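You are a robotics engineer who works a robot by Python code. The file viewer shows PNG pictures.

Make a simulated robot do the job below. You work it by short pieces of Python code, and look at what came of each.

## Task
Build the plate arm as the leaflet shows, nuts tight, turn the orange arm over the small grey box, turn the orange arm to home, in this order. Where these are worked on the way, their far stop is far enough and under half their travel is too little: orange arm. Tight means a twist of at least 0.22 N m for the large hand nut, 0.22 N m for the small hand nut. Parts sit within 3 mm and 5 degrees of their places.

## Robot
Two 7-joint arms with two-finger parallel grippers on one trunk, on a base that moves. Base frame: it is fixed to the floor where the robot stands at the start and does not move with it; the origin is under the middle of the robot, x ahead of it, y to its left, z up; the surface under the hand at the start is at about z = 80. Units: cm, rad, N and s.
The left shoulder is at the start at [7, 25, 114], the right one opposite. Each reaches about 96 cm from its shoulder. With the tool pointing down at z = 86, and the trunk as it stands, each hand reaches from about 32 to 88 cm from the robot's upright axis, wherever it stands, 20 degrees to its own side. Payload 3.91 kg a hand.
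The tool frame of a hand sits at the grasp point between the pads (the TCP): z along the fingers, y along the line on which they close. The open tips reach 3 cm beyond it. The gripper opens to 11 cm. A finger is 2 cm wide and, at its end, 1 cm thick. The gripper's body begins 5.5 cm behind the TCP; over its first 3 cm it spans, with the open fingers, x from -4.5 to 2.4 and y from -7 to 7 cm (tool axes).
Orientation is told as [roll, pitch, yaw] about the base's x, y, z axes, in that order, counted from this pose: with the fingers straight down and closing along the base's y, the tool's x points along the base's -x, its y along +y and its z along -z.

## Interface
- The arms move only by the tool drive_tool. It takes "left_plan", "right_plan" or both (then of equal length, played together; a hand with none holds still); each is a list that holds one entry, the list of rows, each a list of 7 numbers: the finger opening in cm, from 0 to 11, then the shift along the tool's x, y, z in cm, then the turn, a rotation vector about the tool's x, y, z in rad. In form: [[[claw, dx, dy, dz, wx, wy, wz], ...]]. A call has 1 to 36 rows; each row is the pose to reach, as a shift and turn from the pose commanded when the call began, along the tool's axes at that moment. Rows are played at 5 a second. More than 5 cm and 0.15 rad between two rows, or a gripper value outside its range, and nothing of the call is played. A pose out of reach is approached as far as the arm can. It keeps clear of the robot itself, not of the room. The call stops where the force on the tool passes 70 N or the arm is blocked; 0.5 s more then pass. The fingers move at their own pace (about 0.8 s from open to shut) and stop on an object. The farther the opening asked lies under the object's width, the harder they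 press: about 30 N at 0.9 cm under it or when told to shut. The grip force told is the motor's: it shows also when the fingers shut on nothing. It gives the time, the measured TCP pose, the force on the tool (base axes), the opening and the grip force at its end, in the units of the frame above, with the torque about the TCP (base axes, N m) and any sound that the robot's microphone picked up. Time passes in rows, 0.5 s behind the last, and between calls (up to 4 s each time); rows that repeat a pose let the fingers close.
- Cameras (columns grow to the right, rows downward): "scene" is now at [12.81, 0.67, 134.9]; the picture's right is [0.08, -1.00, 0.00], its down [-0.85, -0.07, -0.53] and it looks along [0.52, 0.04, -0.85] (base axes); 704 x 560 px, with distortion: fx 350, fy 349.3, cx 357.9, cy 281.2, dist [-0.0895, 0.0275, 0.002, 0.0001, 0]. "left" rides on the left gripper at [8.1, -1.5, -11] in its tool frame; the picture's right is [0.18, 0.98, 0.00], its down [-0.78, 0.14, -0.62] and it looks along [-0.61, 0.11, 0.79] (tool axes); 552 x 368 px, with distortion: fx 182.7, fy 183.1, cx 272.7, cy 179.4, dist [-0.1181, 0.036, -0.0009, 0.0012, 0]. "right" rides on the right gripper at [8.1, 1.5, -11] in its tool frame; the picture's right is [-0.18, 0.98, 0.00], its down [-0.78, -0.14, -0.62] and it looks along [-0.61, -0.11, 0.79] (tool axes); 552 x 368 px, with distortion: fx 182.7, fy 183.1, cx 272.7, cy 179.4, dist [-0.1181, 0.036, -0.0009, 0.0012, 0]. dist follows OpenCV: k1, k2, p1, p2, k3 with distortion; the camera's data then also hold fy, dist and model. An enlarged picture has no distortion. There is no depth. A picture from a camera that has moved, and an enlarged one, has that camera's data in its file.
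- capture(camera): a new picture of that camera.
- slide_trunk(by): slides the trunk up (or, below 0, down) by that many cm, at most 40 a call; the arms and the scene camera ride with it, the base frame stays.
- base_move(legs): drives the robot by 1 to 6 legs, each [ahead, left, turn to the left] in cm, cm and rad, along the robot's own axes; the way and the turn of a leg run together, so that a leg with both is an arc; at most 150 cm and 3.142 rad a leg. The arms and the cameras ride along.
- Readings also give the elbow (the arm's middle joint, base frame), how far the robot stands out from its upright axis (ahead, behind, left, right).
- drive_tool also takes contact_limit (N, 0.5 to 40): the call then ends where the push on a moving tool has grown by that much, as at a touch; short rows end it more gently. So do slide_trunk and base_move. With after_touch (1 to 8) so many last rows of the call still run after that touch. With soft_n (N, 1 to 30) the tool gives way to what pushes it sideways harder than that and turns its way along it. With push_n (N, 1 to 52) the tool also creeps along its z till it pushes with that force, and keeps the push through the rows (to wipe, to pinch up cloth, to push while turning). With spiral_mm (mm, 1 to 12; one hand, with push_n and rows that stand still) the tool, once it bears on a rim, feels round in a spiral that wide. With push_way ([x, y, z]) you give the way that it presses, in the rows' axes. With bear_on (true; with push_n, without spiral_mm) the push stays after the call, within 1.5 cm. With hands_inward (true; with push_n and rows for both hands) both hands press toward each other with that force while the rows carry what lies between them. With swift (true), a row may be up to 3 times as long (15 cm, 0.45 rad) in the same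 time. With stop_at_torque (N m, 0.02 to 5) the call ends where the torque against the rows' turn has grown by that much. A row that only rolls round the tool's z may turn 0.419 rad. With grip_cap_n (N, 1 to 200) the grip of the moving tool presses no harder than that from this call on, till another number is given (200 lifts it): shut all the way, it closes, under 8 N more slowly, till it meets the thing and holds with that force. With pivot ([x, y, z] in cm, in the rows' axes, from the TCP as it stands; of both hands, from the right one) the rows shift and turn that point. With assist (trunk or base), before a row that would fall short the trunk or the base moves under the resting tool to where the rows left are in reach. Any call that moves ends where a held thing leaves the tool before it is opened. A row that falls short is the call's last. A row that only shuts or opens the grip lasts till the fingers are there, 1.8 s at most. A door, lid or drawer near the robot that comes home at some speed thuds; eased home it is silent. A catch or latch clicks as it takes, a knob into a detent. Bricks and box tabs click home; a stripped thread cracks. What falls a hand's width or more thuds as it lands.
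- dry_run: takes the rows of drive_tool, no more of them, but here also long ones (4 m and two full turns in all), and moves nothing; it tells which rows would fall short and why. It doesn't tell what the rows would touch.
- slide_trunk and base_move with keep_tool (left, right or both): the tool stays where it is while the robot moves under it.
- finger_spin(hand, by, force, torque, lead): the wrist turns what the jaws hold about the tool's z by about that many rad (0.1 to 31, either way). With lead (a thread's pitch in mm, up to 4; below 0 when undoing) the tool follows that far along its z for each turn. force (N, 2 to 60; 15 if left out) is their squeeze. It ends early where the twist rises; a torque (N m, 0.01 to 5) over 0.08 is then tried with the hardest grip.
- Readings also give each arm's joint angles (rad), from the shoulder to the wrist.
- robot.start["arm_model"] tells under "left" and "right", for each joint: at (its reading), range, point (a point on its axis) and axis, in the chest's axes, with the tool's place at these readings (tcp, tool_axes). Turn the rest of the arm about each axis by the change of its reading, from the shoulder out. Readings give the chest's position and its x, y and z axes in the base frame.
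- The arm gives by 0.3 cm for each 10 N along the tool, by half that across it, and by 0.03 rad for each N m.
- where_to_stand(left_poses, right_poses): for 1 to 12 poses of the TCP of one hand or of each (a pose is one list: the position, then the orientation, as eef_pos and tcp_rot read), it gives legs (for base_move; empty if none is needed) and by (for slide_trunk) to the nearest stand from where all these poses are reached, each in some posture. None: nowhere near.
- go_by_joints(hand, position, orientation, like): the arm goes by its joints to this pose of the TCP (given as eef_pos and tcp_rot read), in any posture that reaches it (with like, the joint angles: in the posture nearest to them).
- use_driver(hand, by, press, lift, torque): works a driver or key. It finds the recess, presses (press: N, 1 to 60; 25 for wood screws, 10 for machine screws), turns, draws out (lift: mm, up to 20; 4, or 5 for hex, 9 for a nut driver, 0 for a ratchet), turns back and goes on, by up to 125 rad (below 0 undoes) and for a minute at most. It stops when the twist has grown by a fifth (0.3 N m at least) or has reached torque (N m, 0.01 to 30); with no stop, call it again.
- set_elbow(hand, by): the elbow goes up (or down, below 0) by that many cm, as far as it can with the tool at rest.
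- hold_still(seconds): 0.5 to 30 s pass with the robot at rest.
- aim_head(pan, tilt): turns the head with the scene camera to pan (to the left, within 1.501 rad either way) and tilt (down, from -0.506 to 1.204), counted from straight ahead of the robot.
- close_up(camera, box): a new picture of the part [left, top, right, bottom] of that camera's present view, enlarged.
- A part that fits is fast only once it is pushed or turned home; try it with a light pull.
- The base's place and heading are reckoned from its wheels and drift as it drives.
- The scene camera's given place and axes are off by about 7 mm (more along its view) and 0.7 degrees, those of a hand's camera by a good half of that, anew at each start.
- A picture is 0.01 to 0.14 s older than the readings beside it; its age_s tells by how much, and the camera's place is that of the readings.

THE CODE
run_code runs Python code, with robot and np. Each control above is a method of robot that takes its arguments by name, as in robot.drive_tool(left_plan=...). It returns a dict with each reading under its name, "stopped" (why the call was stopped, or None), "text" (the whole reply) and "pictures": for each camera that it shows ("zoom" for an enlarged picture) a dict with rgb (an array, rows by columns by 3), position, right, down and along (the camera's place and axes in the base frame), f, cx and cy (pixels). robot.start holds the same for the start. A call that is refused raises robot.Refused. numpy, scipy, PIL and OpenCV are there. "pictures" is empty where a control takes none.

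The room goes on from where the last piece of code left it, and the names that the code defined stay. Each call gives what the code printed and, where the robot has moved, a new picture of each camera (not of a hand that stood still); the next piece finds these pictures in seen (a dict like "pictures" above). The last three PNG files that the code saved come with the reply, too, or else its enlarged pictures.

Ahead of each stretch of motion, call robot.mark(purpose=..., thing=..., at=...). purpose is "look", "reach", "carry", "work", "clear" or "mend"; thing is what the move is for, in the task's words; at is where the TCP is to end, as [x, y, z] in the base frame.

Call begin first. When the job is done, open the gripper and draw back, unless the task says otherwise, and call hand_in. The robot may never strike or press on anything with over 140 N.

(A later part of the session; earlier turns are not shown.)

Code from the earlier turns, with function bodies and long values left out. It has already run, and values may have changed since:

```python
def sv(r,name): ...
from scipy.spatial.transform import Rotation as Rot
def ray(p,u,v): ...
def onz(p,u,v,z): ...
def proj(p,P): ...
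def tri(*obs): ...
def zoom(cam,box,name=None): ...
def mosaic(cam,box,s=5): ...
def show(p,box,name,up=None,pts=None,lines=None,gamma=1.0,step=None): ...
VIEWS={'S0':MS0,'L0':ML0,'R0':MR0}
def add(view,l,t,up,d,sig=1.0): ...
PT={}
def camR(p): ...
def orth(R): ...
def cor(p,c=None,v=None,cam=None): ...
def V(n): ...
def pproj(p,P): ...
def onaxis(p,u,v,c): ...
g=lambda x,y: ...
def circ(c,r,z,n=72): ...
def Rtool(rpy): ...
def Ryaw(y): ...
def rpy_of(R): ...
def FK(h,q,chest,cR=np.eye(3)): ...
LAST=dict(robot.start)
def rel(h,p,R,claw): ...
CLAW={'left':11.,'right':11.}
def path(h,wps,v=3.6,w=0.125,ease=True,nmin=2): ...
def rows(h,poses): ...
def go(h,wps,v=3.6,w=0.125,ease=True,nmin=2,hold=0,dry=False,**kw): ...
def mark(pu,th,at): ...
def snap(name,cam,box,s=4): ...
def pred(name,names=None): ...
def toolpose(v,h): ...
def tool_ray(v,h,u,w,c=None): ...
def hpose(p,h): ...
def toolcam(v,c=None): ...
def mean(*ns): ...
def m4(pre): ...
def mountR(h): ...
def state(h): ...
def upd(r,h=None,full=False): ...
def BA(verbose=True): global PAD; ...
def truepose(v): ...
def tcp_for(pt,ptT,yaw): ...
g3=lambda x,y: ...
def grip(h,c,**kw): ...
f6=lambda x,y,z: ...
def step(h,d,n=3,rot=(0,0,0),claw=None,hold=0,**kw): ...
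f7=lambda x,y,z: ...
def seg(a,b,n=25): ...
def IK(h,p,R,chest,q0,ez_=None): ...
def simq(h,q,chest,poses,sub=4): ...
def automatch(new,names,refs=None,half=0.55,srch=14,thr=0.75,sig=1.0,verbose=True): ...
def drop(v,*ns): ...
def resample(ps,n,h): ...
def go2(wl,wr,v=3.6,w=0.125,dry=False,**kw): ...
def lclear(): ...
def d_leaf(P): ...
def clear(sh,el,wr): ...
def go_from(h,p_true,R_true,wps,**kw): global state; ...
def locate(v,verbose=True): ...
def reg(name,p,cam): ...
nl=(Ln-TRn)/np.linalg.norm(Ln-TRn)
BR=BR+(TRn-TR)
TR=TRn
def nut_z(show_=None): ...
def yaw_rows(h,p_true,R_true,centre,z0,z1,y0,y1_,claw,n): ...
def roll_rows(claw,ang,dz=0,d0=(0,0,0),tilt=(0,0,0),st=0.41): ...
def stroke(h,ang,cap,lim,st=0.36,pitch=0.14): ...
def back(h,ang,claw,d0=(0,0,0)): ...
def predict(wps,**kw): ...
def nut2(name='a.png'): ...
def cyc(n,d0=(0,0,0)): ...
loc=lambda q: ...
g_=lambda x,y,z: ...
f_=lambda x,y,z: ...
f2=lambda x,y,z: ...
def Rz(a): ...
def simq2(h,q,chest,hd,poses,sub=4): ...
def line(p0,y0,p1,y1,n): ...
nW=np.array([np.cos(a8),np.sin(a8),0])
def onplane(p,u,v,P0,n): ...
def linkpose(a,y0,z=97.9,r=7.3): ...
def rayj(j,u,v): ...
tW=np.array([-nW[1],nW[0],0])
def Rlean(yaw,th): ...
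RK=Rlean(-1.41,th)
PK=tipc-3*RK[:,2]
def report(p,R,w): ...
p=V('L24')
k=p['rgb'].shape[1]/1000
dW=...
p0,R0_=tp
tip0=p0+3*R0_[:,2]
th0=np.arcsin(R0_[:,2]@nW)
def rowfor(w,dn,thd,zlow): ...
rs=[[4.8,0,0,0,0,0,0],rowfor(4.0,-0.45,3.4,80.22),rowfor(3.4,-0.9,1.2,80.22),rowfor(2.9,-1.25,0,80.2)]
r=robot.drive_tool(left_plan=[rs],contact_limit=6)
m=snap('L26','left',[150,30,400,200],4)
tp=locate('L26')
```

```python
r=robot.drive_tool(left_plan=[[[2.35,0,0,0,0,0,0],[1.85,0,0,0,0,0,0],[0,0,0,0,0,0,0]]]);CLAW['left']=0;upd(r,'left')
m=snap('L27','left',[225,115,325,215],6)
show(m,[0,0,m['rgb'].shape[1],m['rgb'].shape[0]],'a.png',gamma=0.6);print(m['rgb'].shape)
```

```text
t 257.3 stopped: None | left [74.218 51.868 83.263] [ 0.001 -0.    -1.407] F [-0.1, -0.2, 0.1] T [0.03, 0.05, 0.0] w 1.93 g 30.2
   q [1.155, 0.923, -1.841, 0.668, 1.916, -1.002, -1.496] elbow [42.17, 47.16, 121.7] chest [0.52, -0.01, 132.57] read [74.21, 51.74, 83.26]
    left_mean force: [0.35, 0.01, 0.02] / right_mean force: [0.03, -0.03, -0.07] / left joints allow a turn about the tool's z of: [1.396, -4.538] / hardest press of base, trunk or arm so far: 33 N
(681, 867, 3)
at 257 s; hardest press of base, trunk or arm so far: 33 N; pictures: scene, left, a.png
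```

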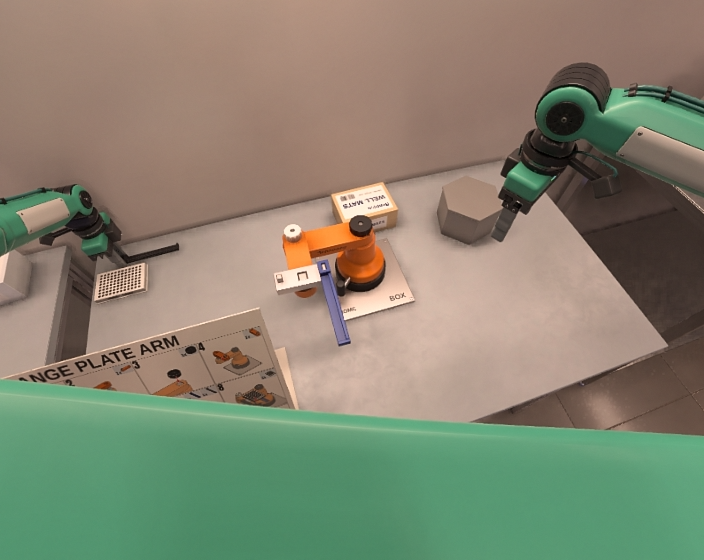

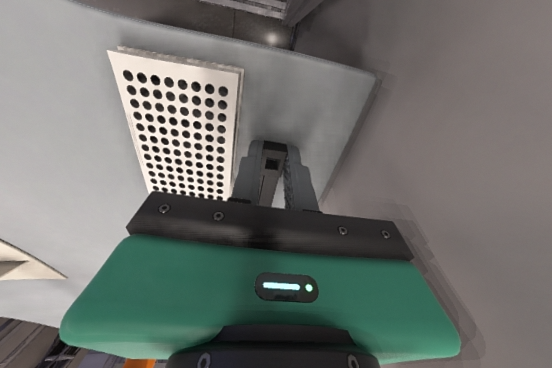

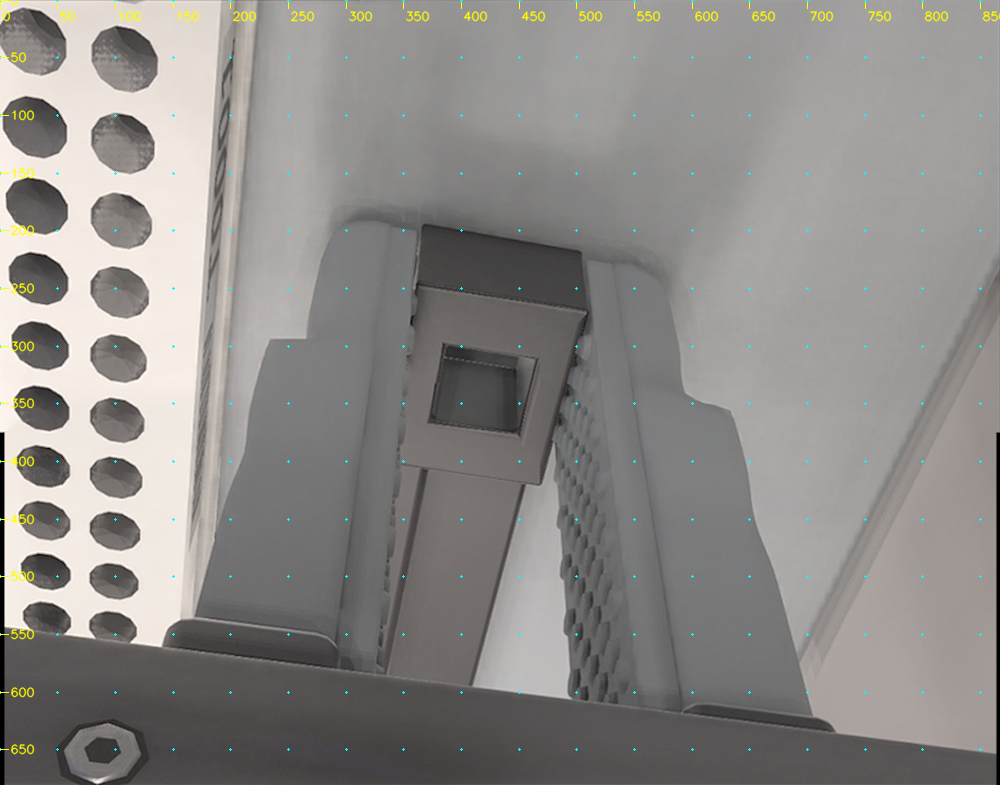

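```python
t=toolcam('L27');k=867/1000
D=lambda x,y:(x*k,y*k)
for z in (1.7,1.8):
    H=[onz(t,*D(*q),z) for q in [(442,344),(538,358),(519,435),(429,421)]];print(z,np.round(H,2),np.mean(H,0))
    print('  head',np.round([onz(t,*D(*q),z) for q in [(416,285),(586,312),(541,484),(401,463)]],2))
for z in (3.15,3.25): print('bottom',[onz(t,*D(*q),z) for q in [(422,224),(581,251)]])
print('shank edge',[onz(t,*D(*q),2.78) for q in [(524,486),(472,682)]])
PEG=np.array([47.52,6.15,102.15]);yK=-3.022
wps=[(np.array([74.1,51.7,86.0]),-1.407,0),(np.array([66,36,100.5]),-1.65,0),(np.array([54,13,109]),-2.45,0),(np.array([48.2,6.2,108.4]),-2.95,0),(np.array([PEG[0],PEG[1],105.9]),yK,0)]
ps=go('left',wps,dry=True)
ch=np.array(LAST['chest position']);o=simq2('left',LAST['left_joint angles'],ch,-0.236,ps)
for (p,R,c),(q,pts) in zip(ps,o):
    part=p+np.array([[x,y,3.2] for x in np.linspace(1.3,-14.6,17) for y in(-1,1)])@R.T
    body=p+np.array([[x,y,z] for x in(2.4,-2.4) for y in(-5.6,5.6) for z in(-5.5,-10)]+[[-4.5,2,-5.5],[-4.5,-2,-5.5],[1,2.5,0],[1,-2.5,0],[-1,2.5,0],[-1,-2.5,0]])@R.T
    print(np.round(p,1),'leaf part %.1f body %.1f arm %.1f'%(d_leaf(part).min(),d_leaf(body).min(),clear(*pts[[1,3,5]])),'wall %.1f'%(87-max((part@nW).max(),(body@nW).max())),'tip',np.round(part[-1],1),'q7 %.2f'%q[6])
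print(o[-1][0],o[-1][1][3])
```

```text
1.7 [[ 0.25 -0.59  1.7 ]
 [ 0.27  0.54  1.7 ]
 [-0.85  0.54  1.7 ]
 [-0.85 -0.57  1.7 ]] [-0.294 -0.02   1.7  ]
  head [[ 0.96 -0.99  1.7 ]
 [ 0.96  0.95  1.7 ]
 [-1.54  0.96  1.7 ]
 [-1.53 -0.82  1.7 ]]
1.8 [[ 0.19 -0.58  1.8 ]
 [ 0.21  0.56  1.8 ]
 [-0.92  0.55  1.8 ]
 [-0.92 -0.56  1.8 ]] [-0.36  -0.009  1.8  ]
  head [[ 0.9  -0.99  1.8 ]
 [ 0.91  0.97  1.8 ]
 [-1.62  0.98  1.8 ]
 [-1.61 -0.81  1.8 ]]
bottom [array([ 0.985, -0.992,  3.15 ]), array([0.979, 0.972, 3.15 ])]
bottom [array([ 0.935, -0.989,  3.25 ]), array([0.93 , 0.989, 3.25 ])]
shank edge [array([-2.435,  0.943,  2.78 ]), array([-6.369,  0.913,  2.78 ])]
22 every row is in reach
[74.2 51.8 84.9] leaf part 47.0 body 37.2 arm 11.9 wall 0.4 tip [77.5 37.6 81.7] q7 -1.48
[73.8 51.3 87.8] leaf part 45.2 body 36.0 arm 13.7 wall 0.8 tip [77.2 37.  84.6] q7 -1.41
[72.9 49.6 90.7] leaf part 42.7 body 34.2 arm 15.5 wall 2.0 tip [76.  35.2 87.5] q7 -1.32
[71.8 47.3 93.1] leaf part 39.9 body 32.3 arm 16.8 wall 3.4 tip [74.3 32.9 89.9] q7 -1.24
[70.5 44.7 95.2] leaf part 37.0 body 30.4 arm 17.7 wall 5.0 tip [72.5 30.2 92. ] q7 -1.17
[69.1 42.  97. ] leaf part 34.1 body 28.6 arm 18.4 wall 6.7 tip [70.5 27.4 93.8] q7 -1.12
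[67.7 39.2 98.7] leaf part 31.2 body 26.7 arm 18.9 wall 8.4 tip [68.4 24.6 95.5] q7 -1.07
[ 66.2  36.4 100.3] leaf part 28.2 body 24.8 arm 19.4 wall 10.2 tip [66.2 21.8 97.1] q7 -1.03
[ 64.8  33.6 101.8] leaf part 25.2 body 22.9 arm 19.8 wall 12.0 tip [63.8 19.  98.6] q7 -1.00
[ 63.4  30.7 103.3] leaf part 22.0 body 21.1 arm 20.1 wall 13.8 tip [ 61.3  16.2 100.1] q7 -0.99
[ 61.9  27.7 104.6] leaf part 18.7 body 19.5 arm 20.4 wall 15.6 tip [ 58.6  13.5 101.4] q7 -0.99
[ 60.5  24.7 105.9] leaf part 15.5 body 18.0 arm 20.7 wall 17.5 tip [ 55.8  10.9 102.7] q7 -0.99
[ 59.   21.7 107. ] leaf part 12.2 body 16.6 arm 21.0 wall 19.5 tip [ 52.9   8.4 103.8] q7 -1.01
[ 57.4  18.7 108. ] leaf part 9.2 body 15.4 arm 21.3 wall 21.7 tip [ 49.8   6.2 104.8] q7 -1.03
[ 55.8  15.8 108.7] leaf part 6.8 body 14.2 arm 21.5 wall 24.1 tip [ 46.7   4.4 105.5] q7 -1.06
[ 54.2  13.3 109. ] leaf part 5.3 body 13.1 arm 21.6 wall 26.4 tip [ 43.8   3.1 105.8] q7 -1.10
[ 52.7  11.1 109. ] leaf part 4.5 body 11.7 arm 21.3 wall 28.7 tip [ 41.    2.2 105.8] q7 -1.15
[ 51.2   9.  108.9] leaf part 4.2 body 10.3 arm 20.4 wall 31.0 tip [ 38.6   1.6 105.7] q7 -1.20
[ 49.8   7.3 108.8] leaf part 4.0 body 9.0 arm 19.7 wall 33.3 tip [ 36.3   1.5 105.6] q7 -1.26
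[ 48.5   6.3 108.5] leaf part 3.5 body 7.9 arm 18.9 wall 35.4 tip [ 34.4   2.1 105.3] q7 -1.33
[ 47.7   6.2 106.9] leaf part 2.7 body 7.0 arm 17.3 wall 36.5 tip [ 33.4   3.1 103.7] q7 -1.38
[ 47.5   6.2 105.9] leaf part 2.5 body 6.1 arm 16.2 wall 36.5 tip [ 33.1   3.4 102.7] q7 -1.39
[ 1.625  0.79  -1.871  2.178  1.455 -1.335 -1.39 ] [ 47.741  42.127 133.779]
at 257 s; hardest press of base, trunk or arm so far: 33 N; pictures: scene
```

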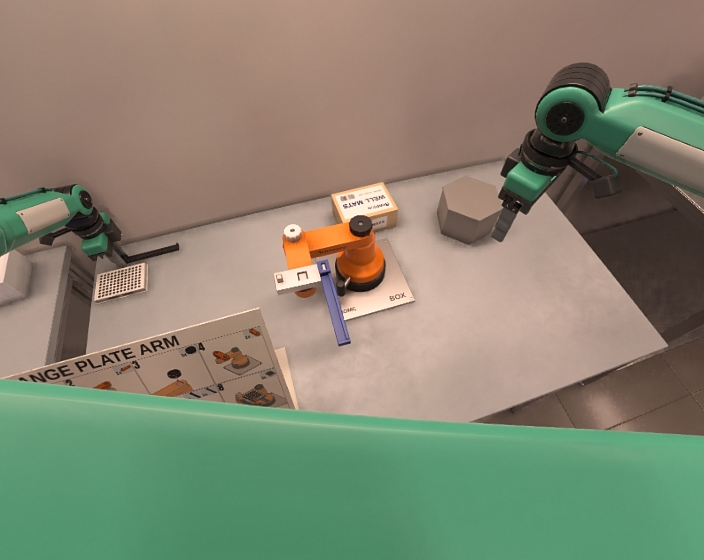

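```python
HK=np.array([-0.31,-0.02,0]);TK=PEG-Ryaw(yK)@HK
wps=[(np.array([73.85,51.6,86.0]),-1.407,0),(np.array([66,36,100.8]),-1.65,0),(np.array([54.3,13,109.2]),-2.45,0),(np.array([48.5,6.2,108.4]),-2.95,0),(np.array([TK[0],TK[1],105.9]),yK,0)]
mark('carry','black finger',[TK[0],TK[1],104.0])
go('left',wps,hold=1)
m=snap('L28','left',[225,115,385,215],6)
show(m,[0,0,m['rgb'].shape[1],m['rgb'].shape[0]],'a.png',gamma=0.7);print(m['rgb'].shape)
m=snap('S25','scene',[240,210,420,360],6);show(m,[0,0,m['rgb'].shape[1],m['rgb'].shape[0]],'b.png',gamma=0.8);print(m['rgb'].shape)
```

```text
t 262.7 stopped: None | left [ 47.449   6.121 105.59 ] [ 0.002  0.003 -3.021] F [-0.3, -0.4, -0.5] T [0.02, 0.02, 0.03] w 1.93 g 30.3
   q [1.623, 0.789, -1.869, 2.19, 1.44, -1.335, -1.375] elbow [47.49, 42.14, 133.49] chest [0.48, -0.15, 132.74] read [47.41, 5.97, 105.66]
    left joints allow a turn about the tool's z of: [1.571, -4.363] / hardest press of base, trunk or arm so far: 33 N
(715, 1242, 3)
(1016, 1242, 3)
at 263 s; hardest press of base, trunk or arm so far: 33 N; pictures: scene, left, a.png, b.png
```

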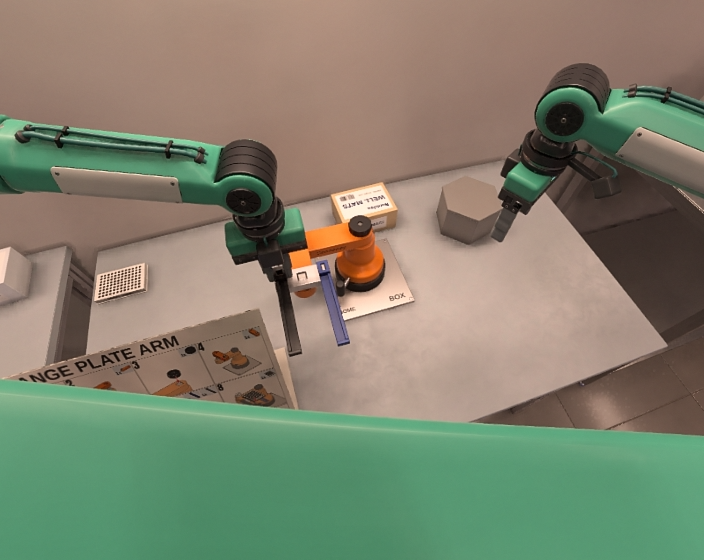

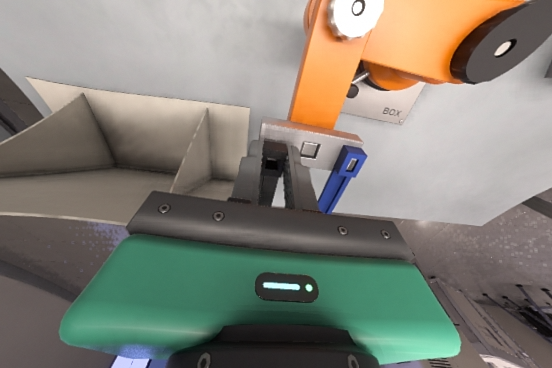

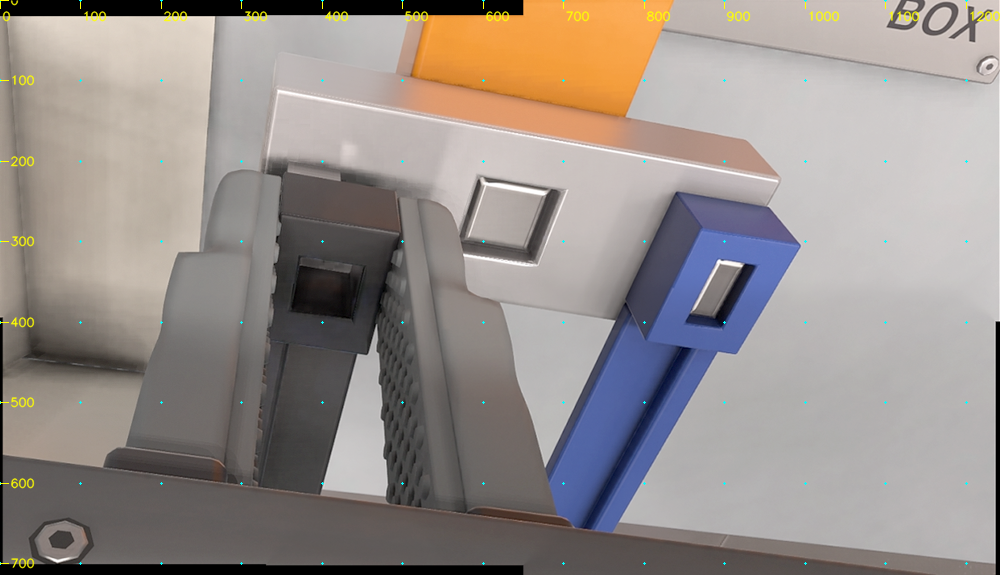

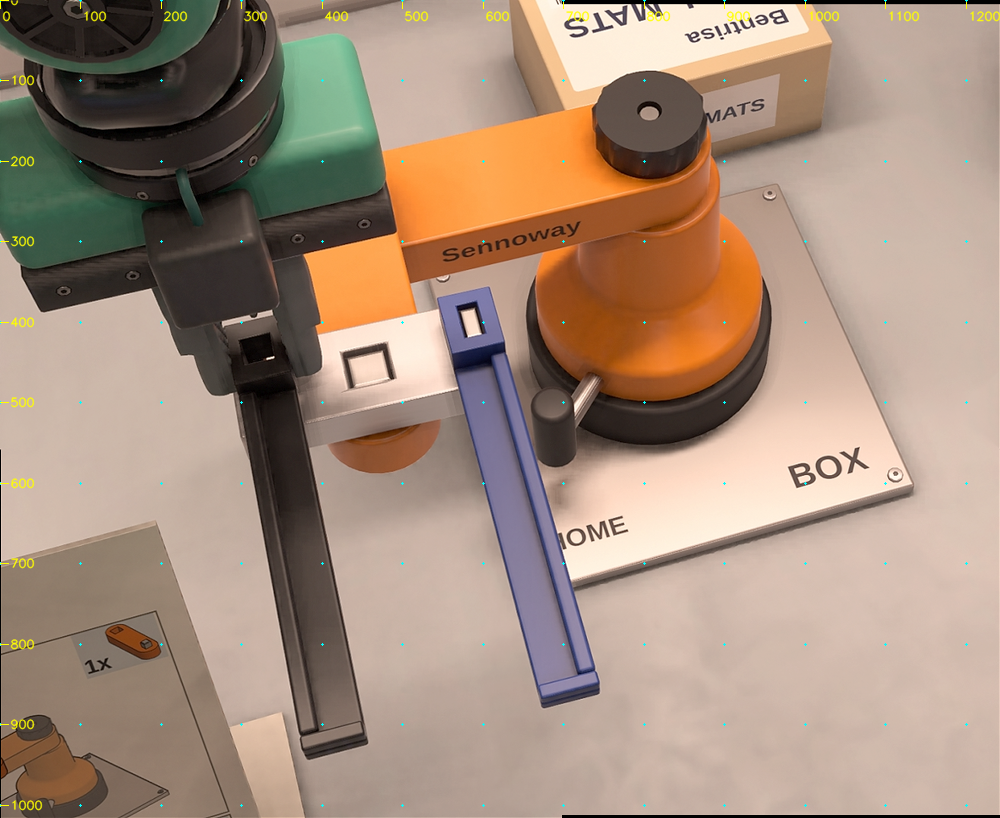

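```python
t=toolcam('L28');k=1242/1000
show(VIEWS['L28'],[320,170,520,460],'a.png',gamma=0.5)
show(VIEWS['L28'],[560,200,1010,460],'b.png',gamma=0.8)
for z in (4.5,4.7,4.9):
    a,b=[onz(t,*D(*q),z) for q in [(277,88),(780,178)]];pa,pb=[onz(t,*D(*q),z) for q in [(289,163),(341,172)]]
    ba,bb=[onz(t,*D(*q),z) for q in [(678,192),(768,206)]]
    sq=np.array([onz(t,*D(*q),z) for q in [(478,175),(567,190),(538,265)]])
    slot=np.mean([onz(t,*D(*q),z-1.44) for q in [(719,259),(757,265),(722,328),(685,323)]],0)
    print(z,'bar',a,b,np.linalg.norm(b-a).round(2),np.degrees(np.arctan2((b-a)[0],(b-a)[1])).round(2),'\n peg',pa,pb,'blue',ba,bb,'\n sq',sq.round(2),'slot',slot)
H=[onz(t,*D(*q),1.72) for q in [(298,256),(366,266),(352,319),(289,310)]];print(np.round(H,2),np.mean(H,0))
automatch('S25',['sFR','sNR'],refs=['S24','S13'],srch=25)
p=V('S25')
for nm,uv,z in [('bl tipL',(541,697),101.7),('bl tipR',(599,682),101.7),('bl slot',(472,320),102.3),('bl headNL',(453,353),102.3),('bl headNR',(503,342),102.3),('k hole',(258,348),103.85),('k tipL',(304,749),103.25),('k tipR',(366,733),103.25)]: print(nm,onz(p,*D(*uv),z))
```

```text
4.5 bar [ 1.903 -1.317  4.5  ] [1.888 8.322 4.5  ] 9.64 -0.09 
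 peg [ 0.514 -0.888  4.5  ] [0.509 0.107 4.5  ] blue [1.264 6.546 4.5  ] [1.296 8.386 4.5  ] 
 sq [[ 0.92  2.67  4.5 ]
 [ 0.92  4.44  4.5 ]
 [-0.8   4.44  4.5 ]] slot [0.017 7.483 3.06 ]
4.7 bar [ 1.825 -1.316  4.7  ] [1.81 8.45 4.7 ] 9.77 -0.09 
 peg [ 0.417 -0.881  4.7  ] [0.412 0.128 4.7  ] blue [1.177 6.65  4.7  ] [1.209 8.515 4.7  ] 
 sq [[ 0.82  2.73  4.7 ]
 [ 0.83  4.52  4.7 ]
 [-0.91  4.52  4.7 ]] slot [-0.097  7.612  3.26 ]
4.9 bar [ 1.746 -1.314  4.9  ] [1.731 8.577 4.9  ] 9.89 -0.09 
 peg [ 0.321 -0.874  4.9  ] [0.316 0.148 4.9  ] blue [1.09  6.754 4.9  ] [1.123 8.643 4.9  ] 
 sq [[ 0.73  2.78  4.9 ]
 [ 0.74  4.59  4.9 ]
 [-1.02  4.59  4.9 ]] slot [-0.211  7.741  3.46 ]
[[ 0.24 -0.59  1.72]
 [ 0.25  0.56  1.72]
 [-0.86  0.54  1.72]
 [-0.87 -0.57  1.72]] [-0.311 -0.015  1.72 ]
sFR S24 0.98 [-2.2  0. ]; sNR S13 0.95 [-2.6  0.3]; 
bl tipL [ 33.667  -2.351 101.7  ]
bl tipR [ 33.889  -4.284 101.7  ]
bl slot [ 48.366  -1.665 102.3  ]
bl headNL [ 47.031  -0.837 102.3  ]
bl headNR [ 47.225  -2.68  102.3  ]
k hole [ 47.271   5.878 103.85 ]
k tipL [ 32.484   5.106 103.25 ]
k tipR [ 32.706   3.173 103.25 ]
at 263 s; hardest press of base, trunk or arm so far: 33 N; pictures: a.png, b.png
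```

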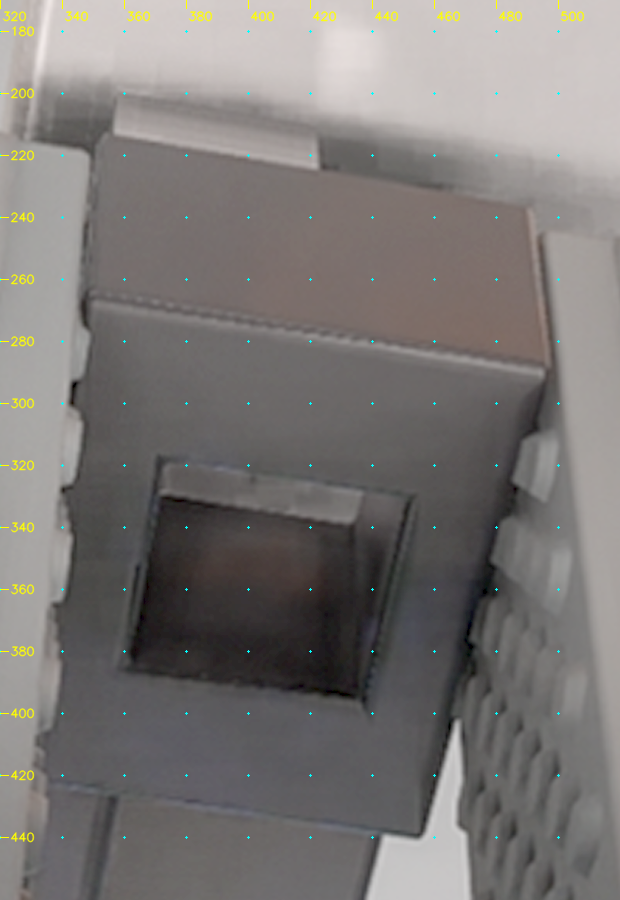

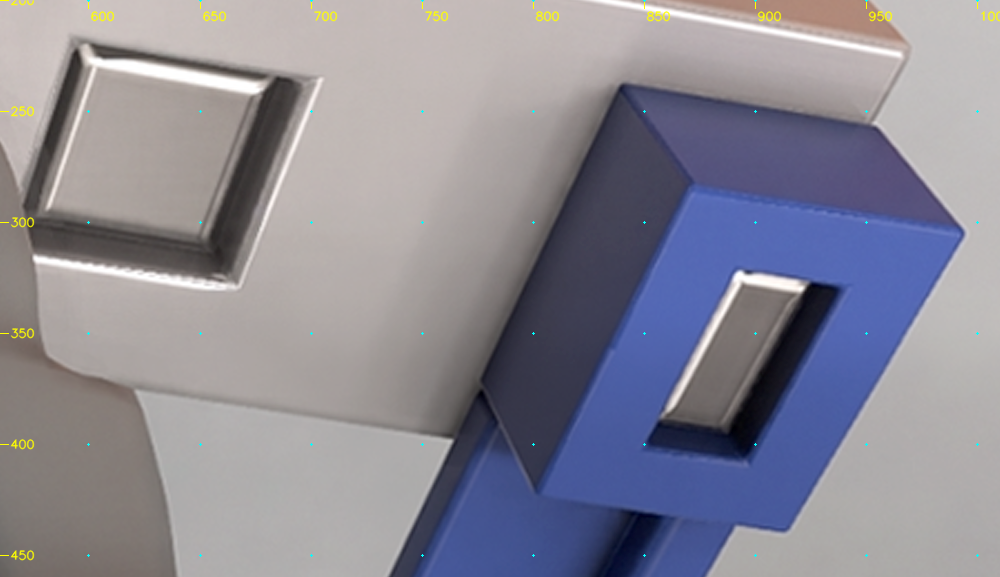

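```python
step('left',[0.2,-0.35,0.03],n=1)
m=snap('L29','left',[225,115,385,215],6)
show(m,[320,150,520,440],'a.png',gamma=0.5)
show(m,[560,200,1010,460],'b.png',gamma=0.8);print(m['cx'],m['cy'],VIEWS['L28']['cx'],VIEWS['L28']['cy'])
```

```text
t 263.3 stopped: None | left [ 47.565   6.504 105.769] [ 0.002  0.002 -3.021] F [-0.3, 0.5, -0.2] T [-0.02, -0.03, 0.0] w 1.93 g 30.1
   q [1.623, 0.799, -1.871, 2.19, 1.44, -1.335, -1.386] elbow [47.22, 42.77, 133.53] chest [0.47, -0.12, 132.75] read [47.65, 6.48, 105.54]
    left joints allow a turn about the tool's z of: [1.571, -4.363] / hardest press of base, trunk or arm so far: 33 N
407.02784810126576 449.8111198120594 407.02784810126576 449.8111198120594
at 263 s; hardest press of base, trunk or arm so far: 33 N; pictures: scene, left, a.png, b.png
```

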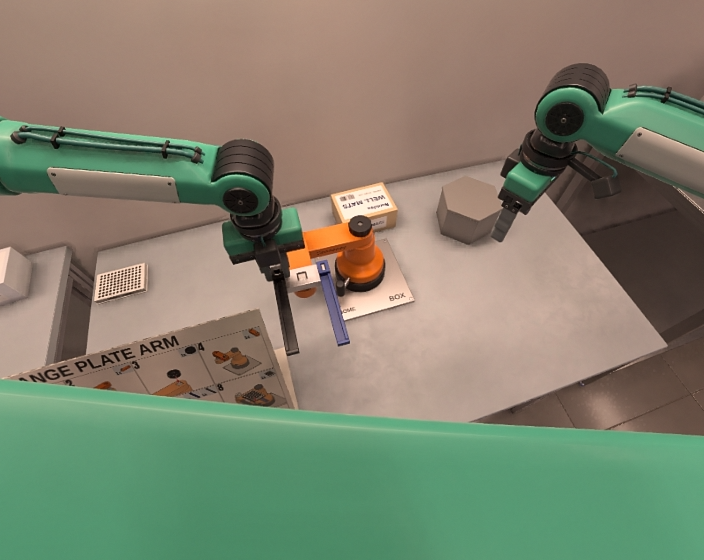

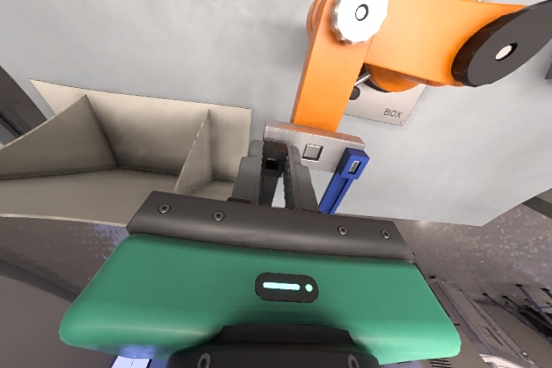

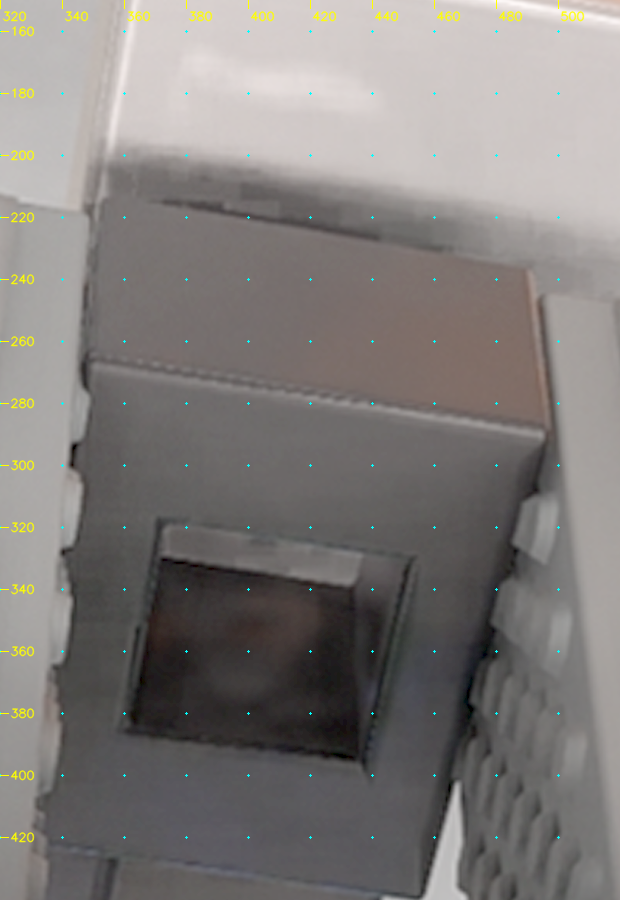

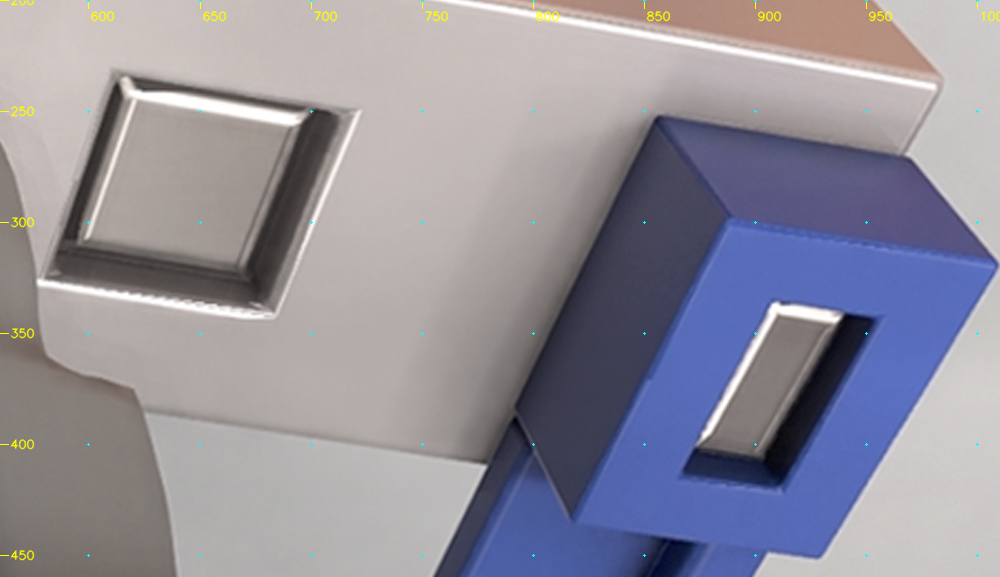

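```python
t8,t9=toolcam('L28'),toolcam('L29');kk=450/1000
Dz=lambda x,y:(560+x*kk,200+y*kk)
A=[((73,38),4.75),((323,77),4.75),((241,289),4.75),((621,85),4.75),((694,183),3.31),((965,233),3.31),((790,531),3.31),((539,494),3.31)]
B=[(110,69),(362,109),(276,318),(656,117),(730,215),(999,264),(822,558),(572,520)]
dd=np.array([onz(t9,*Dz(*b),z-0.03)-onz(t8,*Dz(*a),z) for (a,z),b in zip(A,B)]);print(dd.round(2))
off=np.array([0.20,-0.36])+dd[:3,:2].mean(0);print('left over',off)
if np.abs(off).max()<0.1:
    step('left',[off[0],off[1],1.45],n=5,contact_limit=6)
    m=snap('L30','left',[225,115,385,215],6);show(m,[200,100,1050,520],'a.png',gamma=0.6)
```

```text
[[-0.17  0.31 -0.03]
 [-0.18  0.35 -0.03]
 [-0.18  0.33 -0.03]
 [-0.18  0.33 -0.03]
 [-0.17  0.32 -0.03]
 [-0.17  0.33 -0.03]
 [-0.17  0.33 -0.03]
 [-0.16  0.31 -0.03]]
left over [ 0.025 -0.029]
t 264.6 stopped: None | left [ 47.609   6.452 104.249] [ 0.002  0.004 -3.02 ] F [1.4, -1.8, -0.3] T [-0.04, -0.09, 0.05] w 1.93 g 30.3
   q [1.599, 0.798, -1.883, 2.183, 1.408, -1.318, -1.382] elbow [47.33, 42.46, 132.8] chest [0.5, -0.17, 132.75] read [47.55, 6.43, 104.13]
    left joints allow a turn about the tool's z of: [1.571, -4.363] / hardest press of base, trunk or arm so far: 33 N
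at 265 s; hardest press of base, trunk or arm so far: 33 N; pictures: scene, left, a.png
```

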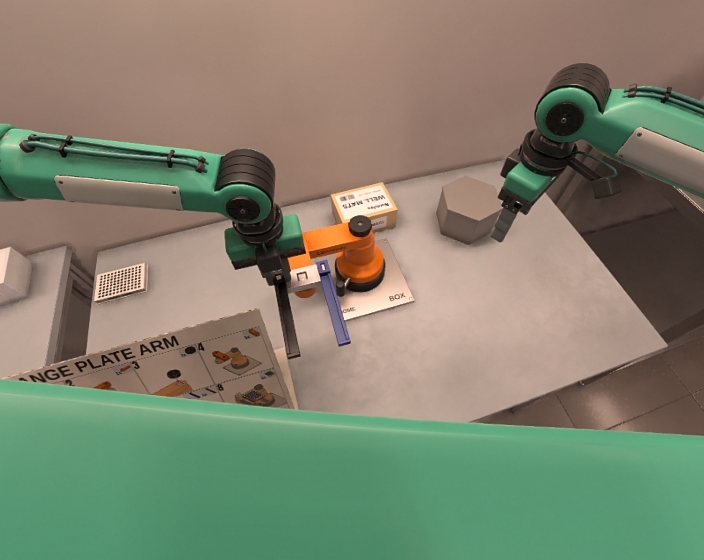

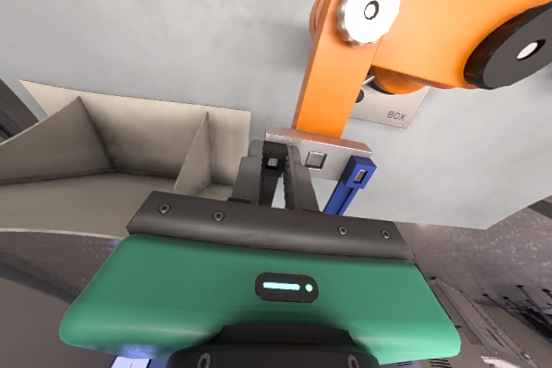

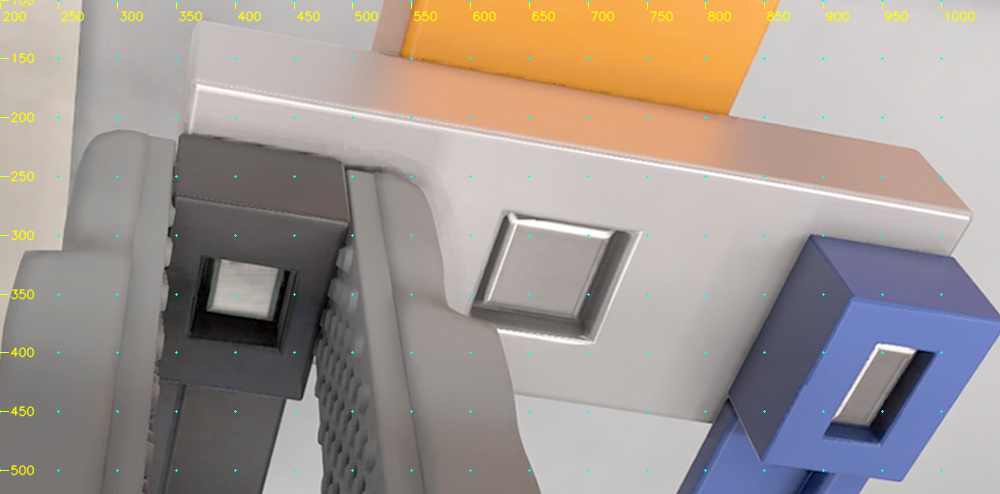

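```python
mark('work','black finger',[47.6,6.4,104.0])
r=step('left',[0,0,0],n=7,push_n=20)
m=snap('L31','left',[225,115,385,215],6);show(m,[200,100,1050,520],'a.png',gamma=0.6)
m=snap('S26','scene',[240,210,420,370],6);show(m,[0,0,m['rgb'].shape[1],m['rgb'].shape[0]],'b.png',gamma=0.8);print(m['rgb'].shape)
```

```text
t 266.1 stopped: None | left [ 47.468   6.491 103.971] [ 0.011  0.007 -3.019] F [-0.7, 1.2, 19.5] T [-0.18, -0.04, 0.05] w 1.93 g 30.0
   q [1.588, 0.799, -1.883, 2.18, 1.398, -1.309, -1.384] elbow [47.53, 42.75, 132.66] chest [0.18, -0.06, 132.65] read [47.49, 6.45, 103.91]
    left_mean force: [-0.11, 1.11, 16.66] / right_mean force: [-0.28, 0.06, -0.17] / left joints allow a turn about the tool's z of: [1.571, -4.363] / heard: snap / hardest press of base, trunk or arm so far: 33 N
(1051, 1248, 3)
at 266 s; hardest press of base, trunk or arm so far: 33 N; pictures: scene, a.png, b.png
```

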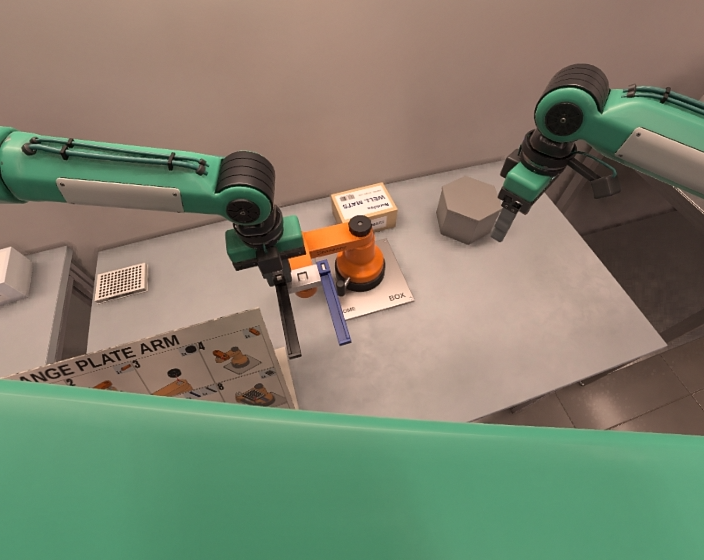

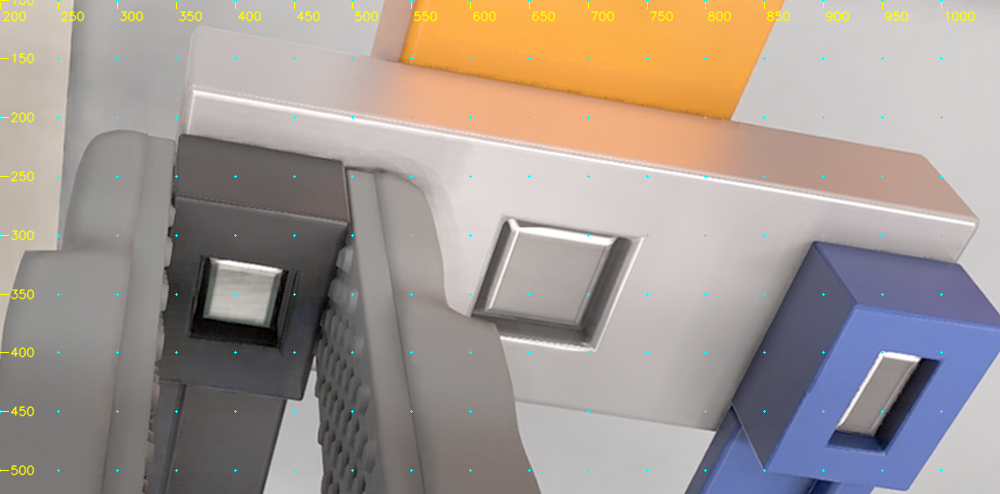

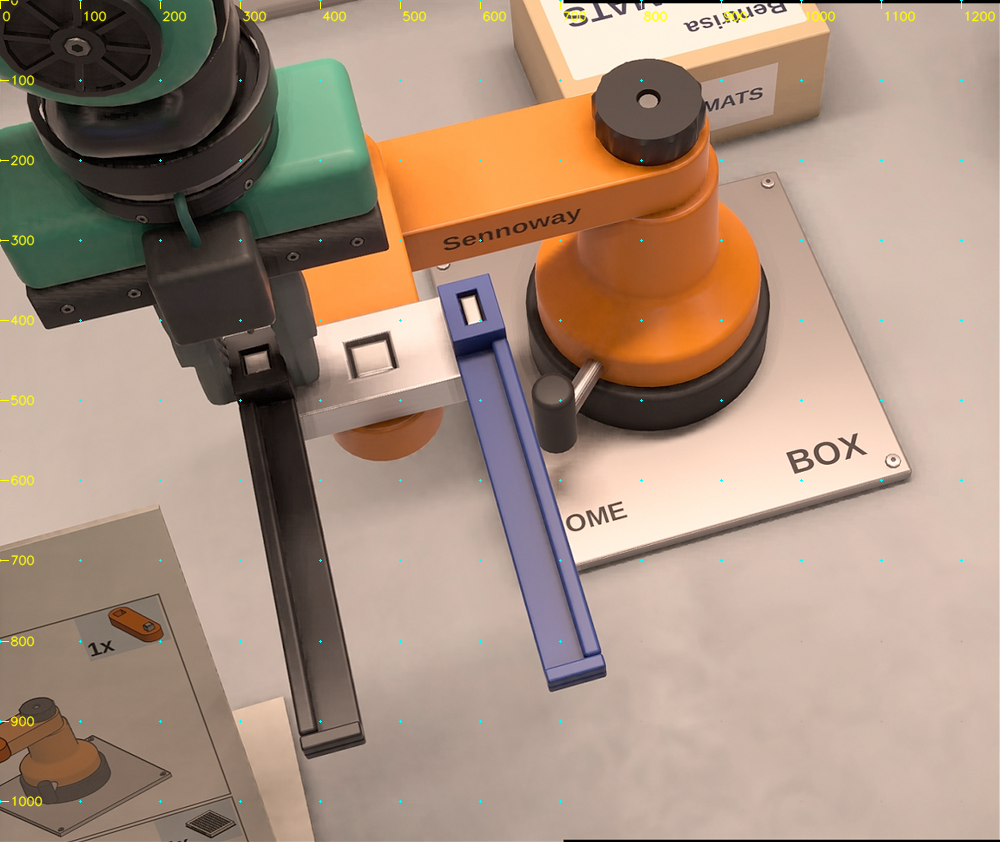

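```python
p=VIEWS['S0'];show(p,[1350,1090,1720,1400],'a.png',gamma=0.6)
show(p,[1220,1400,1520,1640],'b.png',gamma=0.6)
for v in ['R0','L0','R1','R10','S10']:
    q=V(v);print(v,q['rgb'].shape,pproj(q,np.array([BR,TR,BR+41*nl,TR+41*nl])).round(0).tolist())
show(p,[400,1440,800,1640],'c.png',gamma=0.6)
```

```text
R0 (1033, 1874, 3) [[1207.0, -168.0], [2031.0, 514.0], [3178.0, -1085.0], [10589.0, -1640.0]]
L0 (905, 1910, 3) [[-189.0, -2738.0], [21878.0, 24774.0], [2528.0, -2464.0], [-224952.0, 249938.0]]
R1 (1566, 1690, 3) [[2524.0, -130.0], [10589.0, 3279.0], [5172.0, -434.0], [48051.0, 4992.0]]
R10 (1224, 1534, 3) [[1172.0, 687.0], [1168.0, 1091.0], [1029.0, 1199.0], [974.0, 1598.0]]
S10 (1484, 3123, 3) [[1717.0, 1377.0], [1642.0, 706.0], [636.0, 1459.0], [258.0, 791.0]]
at 266 s; hardest press of base, trunk or arm so far: 33 N; pictures: a.png, b.png, c.png
```

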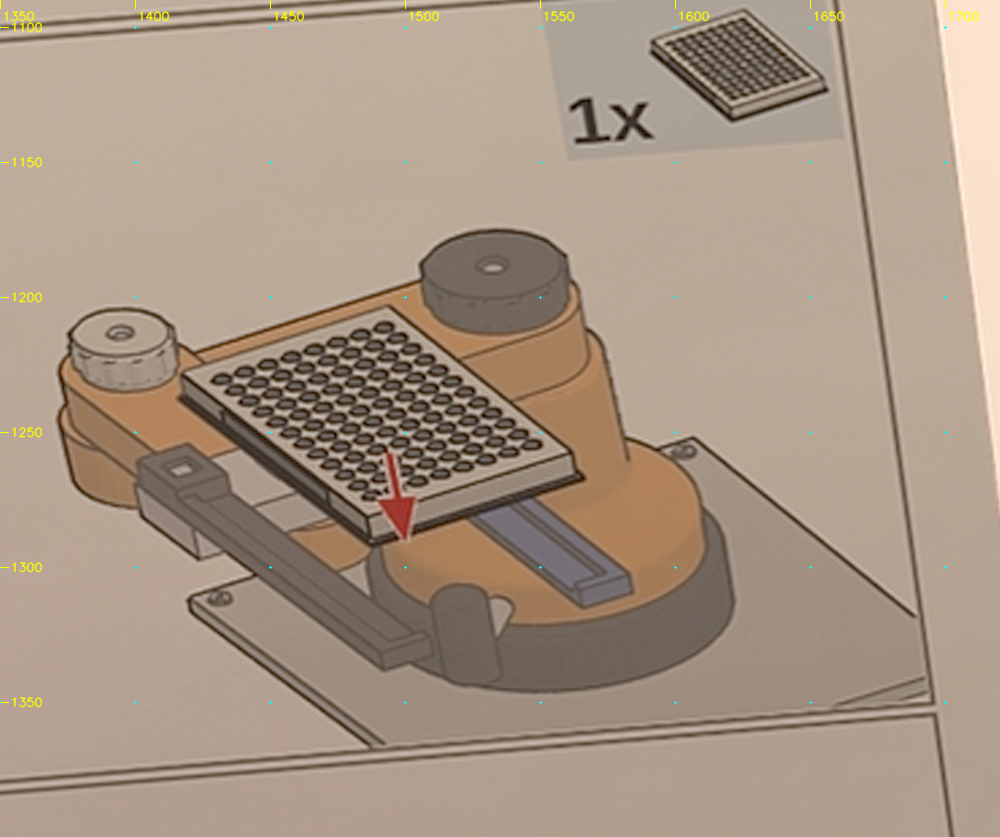

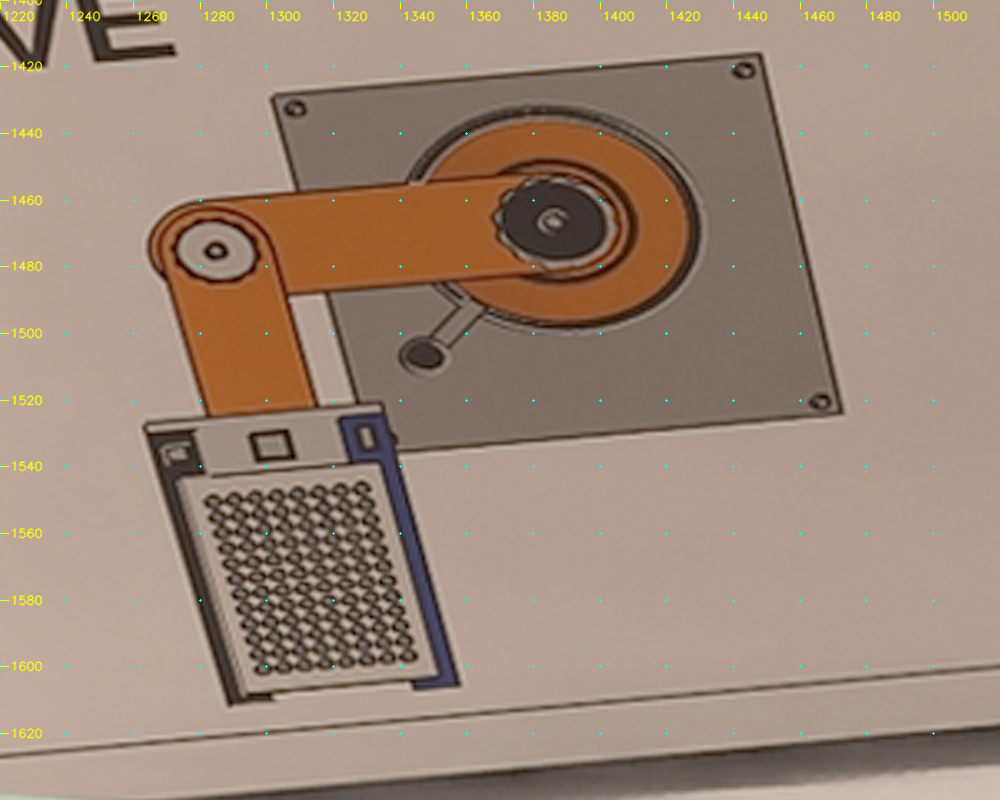

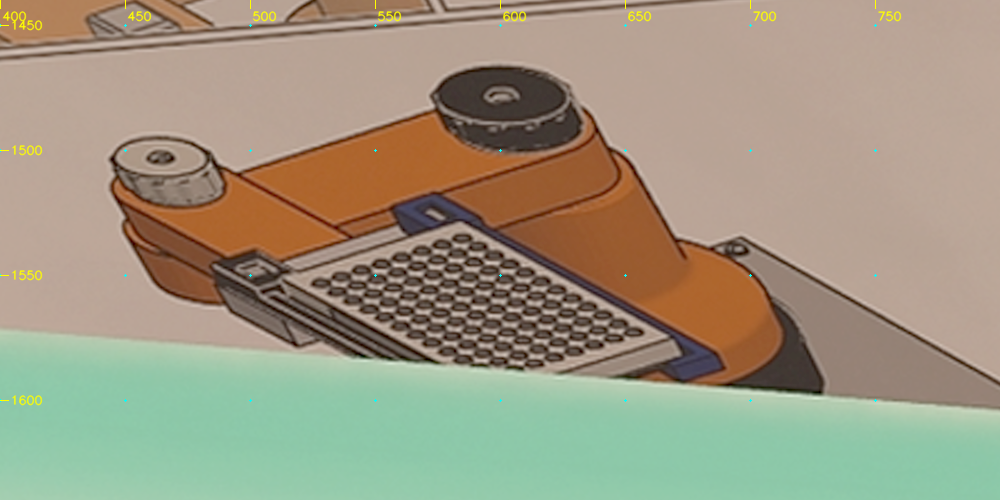

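```python
WC=np.mean([PT[n] for n in ['WcFL','WcFR','WcNL','WcNR']],0);dl=(PT['WcFL']-PT['WcFR']+PT['WcNL']-PT['WcNR']);yW=np.arctan2(dl[1],dl[0])-np.pi;print(WC,yW)
mark('clear','black finger',[47.6,6.6,107.6])
CLAW['left']=3.4
wps=[([47.55,6.5,107.4],-3.02,3.4),([51,13,109.3],-2.72,5),([62,37,101],-1.8,9),([WC[0]-0.2,WC[1]-0.6,89.5],yW,10.4),([WC[0],WC[1],85.9],yW,10.4)]
ps=path('left',wps,v=3.8,w=0.135)
ch=np.array(LAST['chest position']);o=simq2('left',LAST['left_joint angles'],ch,-0.236,ps);print([float(round(clear(*pts[[1,3,5]]),1)) for q,pts in o])
rs=rows('left',ps)[0]
rs=[[0,0,0,-0.75,0,0,0],[3.4,0,0,-0.75,0,0,0]]+[[r[0],r[1],r[2],r[3]-0.75]+list(r[4:]) for r in rs]
print(len(rs))
r=robot.drive_tool(left_plan=[rs]);CLAW['left']=10.4;upd(r,'left')
m=snap('L32','left',[170,70,390,215],4)
automatch('L32',['WcFL','WcNL','wFL','wNL','wNR','wFR'],refs=['L23','L24','L25'],srch=25,thr=0.7);tp=locate('L32');print(tp[0],rpy_of(tp[1]))
show(m,[0,0,m['rgb'].shape[1],m['rgb'].shape[0]],'a.png',gamma=1.3,pts=list(pred('L32',['WcFL','WcNL','wFL','wNL','wNR','wFR']).values()))
m=snap('S27','scene',[240,210,420,370],6);show(m,[0,0,m['rgb'].shape[1],m['rgb'].shape[0]],'b.png',gamma=0.8);print(m['rgb'].shape)
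```

```text
[66.892 50.248 81.341] -1.4241414504022667
[15.9, 18.4, 19.7, 20.8, 21.6, 21.4, 21.2, 20.9, 20.3, 19.7, 19.1, 18.6, 18.0, 17.5, 16.9, 16.2, 15.1, 14.2, 13.8]
21
t 271.9 stopped: None | left [67.147 50.253 86.144] [ 0.001  0.008 -1.429] F [0.2, 1.1, 0.6] T [0.02, 0.0, 0.0] w 10.41 g 0.0
   q [1.297, 1.171, -1.963, 1.169, 1.731, -0.935, -1.223] elbow [36.73, 53.82, 127.48] chest [0.45, 0.0, 132.32] read [67.2, 50.33, 86.14]
    left joints allow a turn about the tool's z of: [1.745, -4.189] / hardest press of base, trunk or arm so far: 33 N
WcFL L23 0.86 [ 0.8 -7.3]; wFL L23 0.95 [-0.1 -6.1]; wNL L23 0.99 [-4.9 -5.6]; wNR L24 1.00 [-2.9 -1.6]; 
L32 res [-0.4  0.3 -0.3  0.2  0.5 -0.7  0.3  0.3] corr [ 0.042 -0.001  0.151] [-0.129 -0.015  0.1  ]
[67.222 50.155 86.042] [ 0.003  0.006 -1.43 ]
(1051, 1248, 3)
at 272 s; hardest press of base, trunk or arm so far: 33 N; pictures: scene, left, a.png, b.png
```

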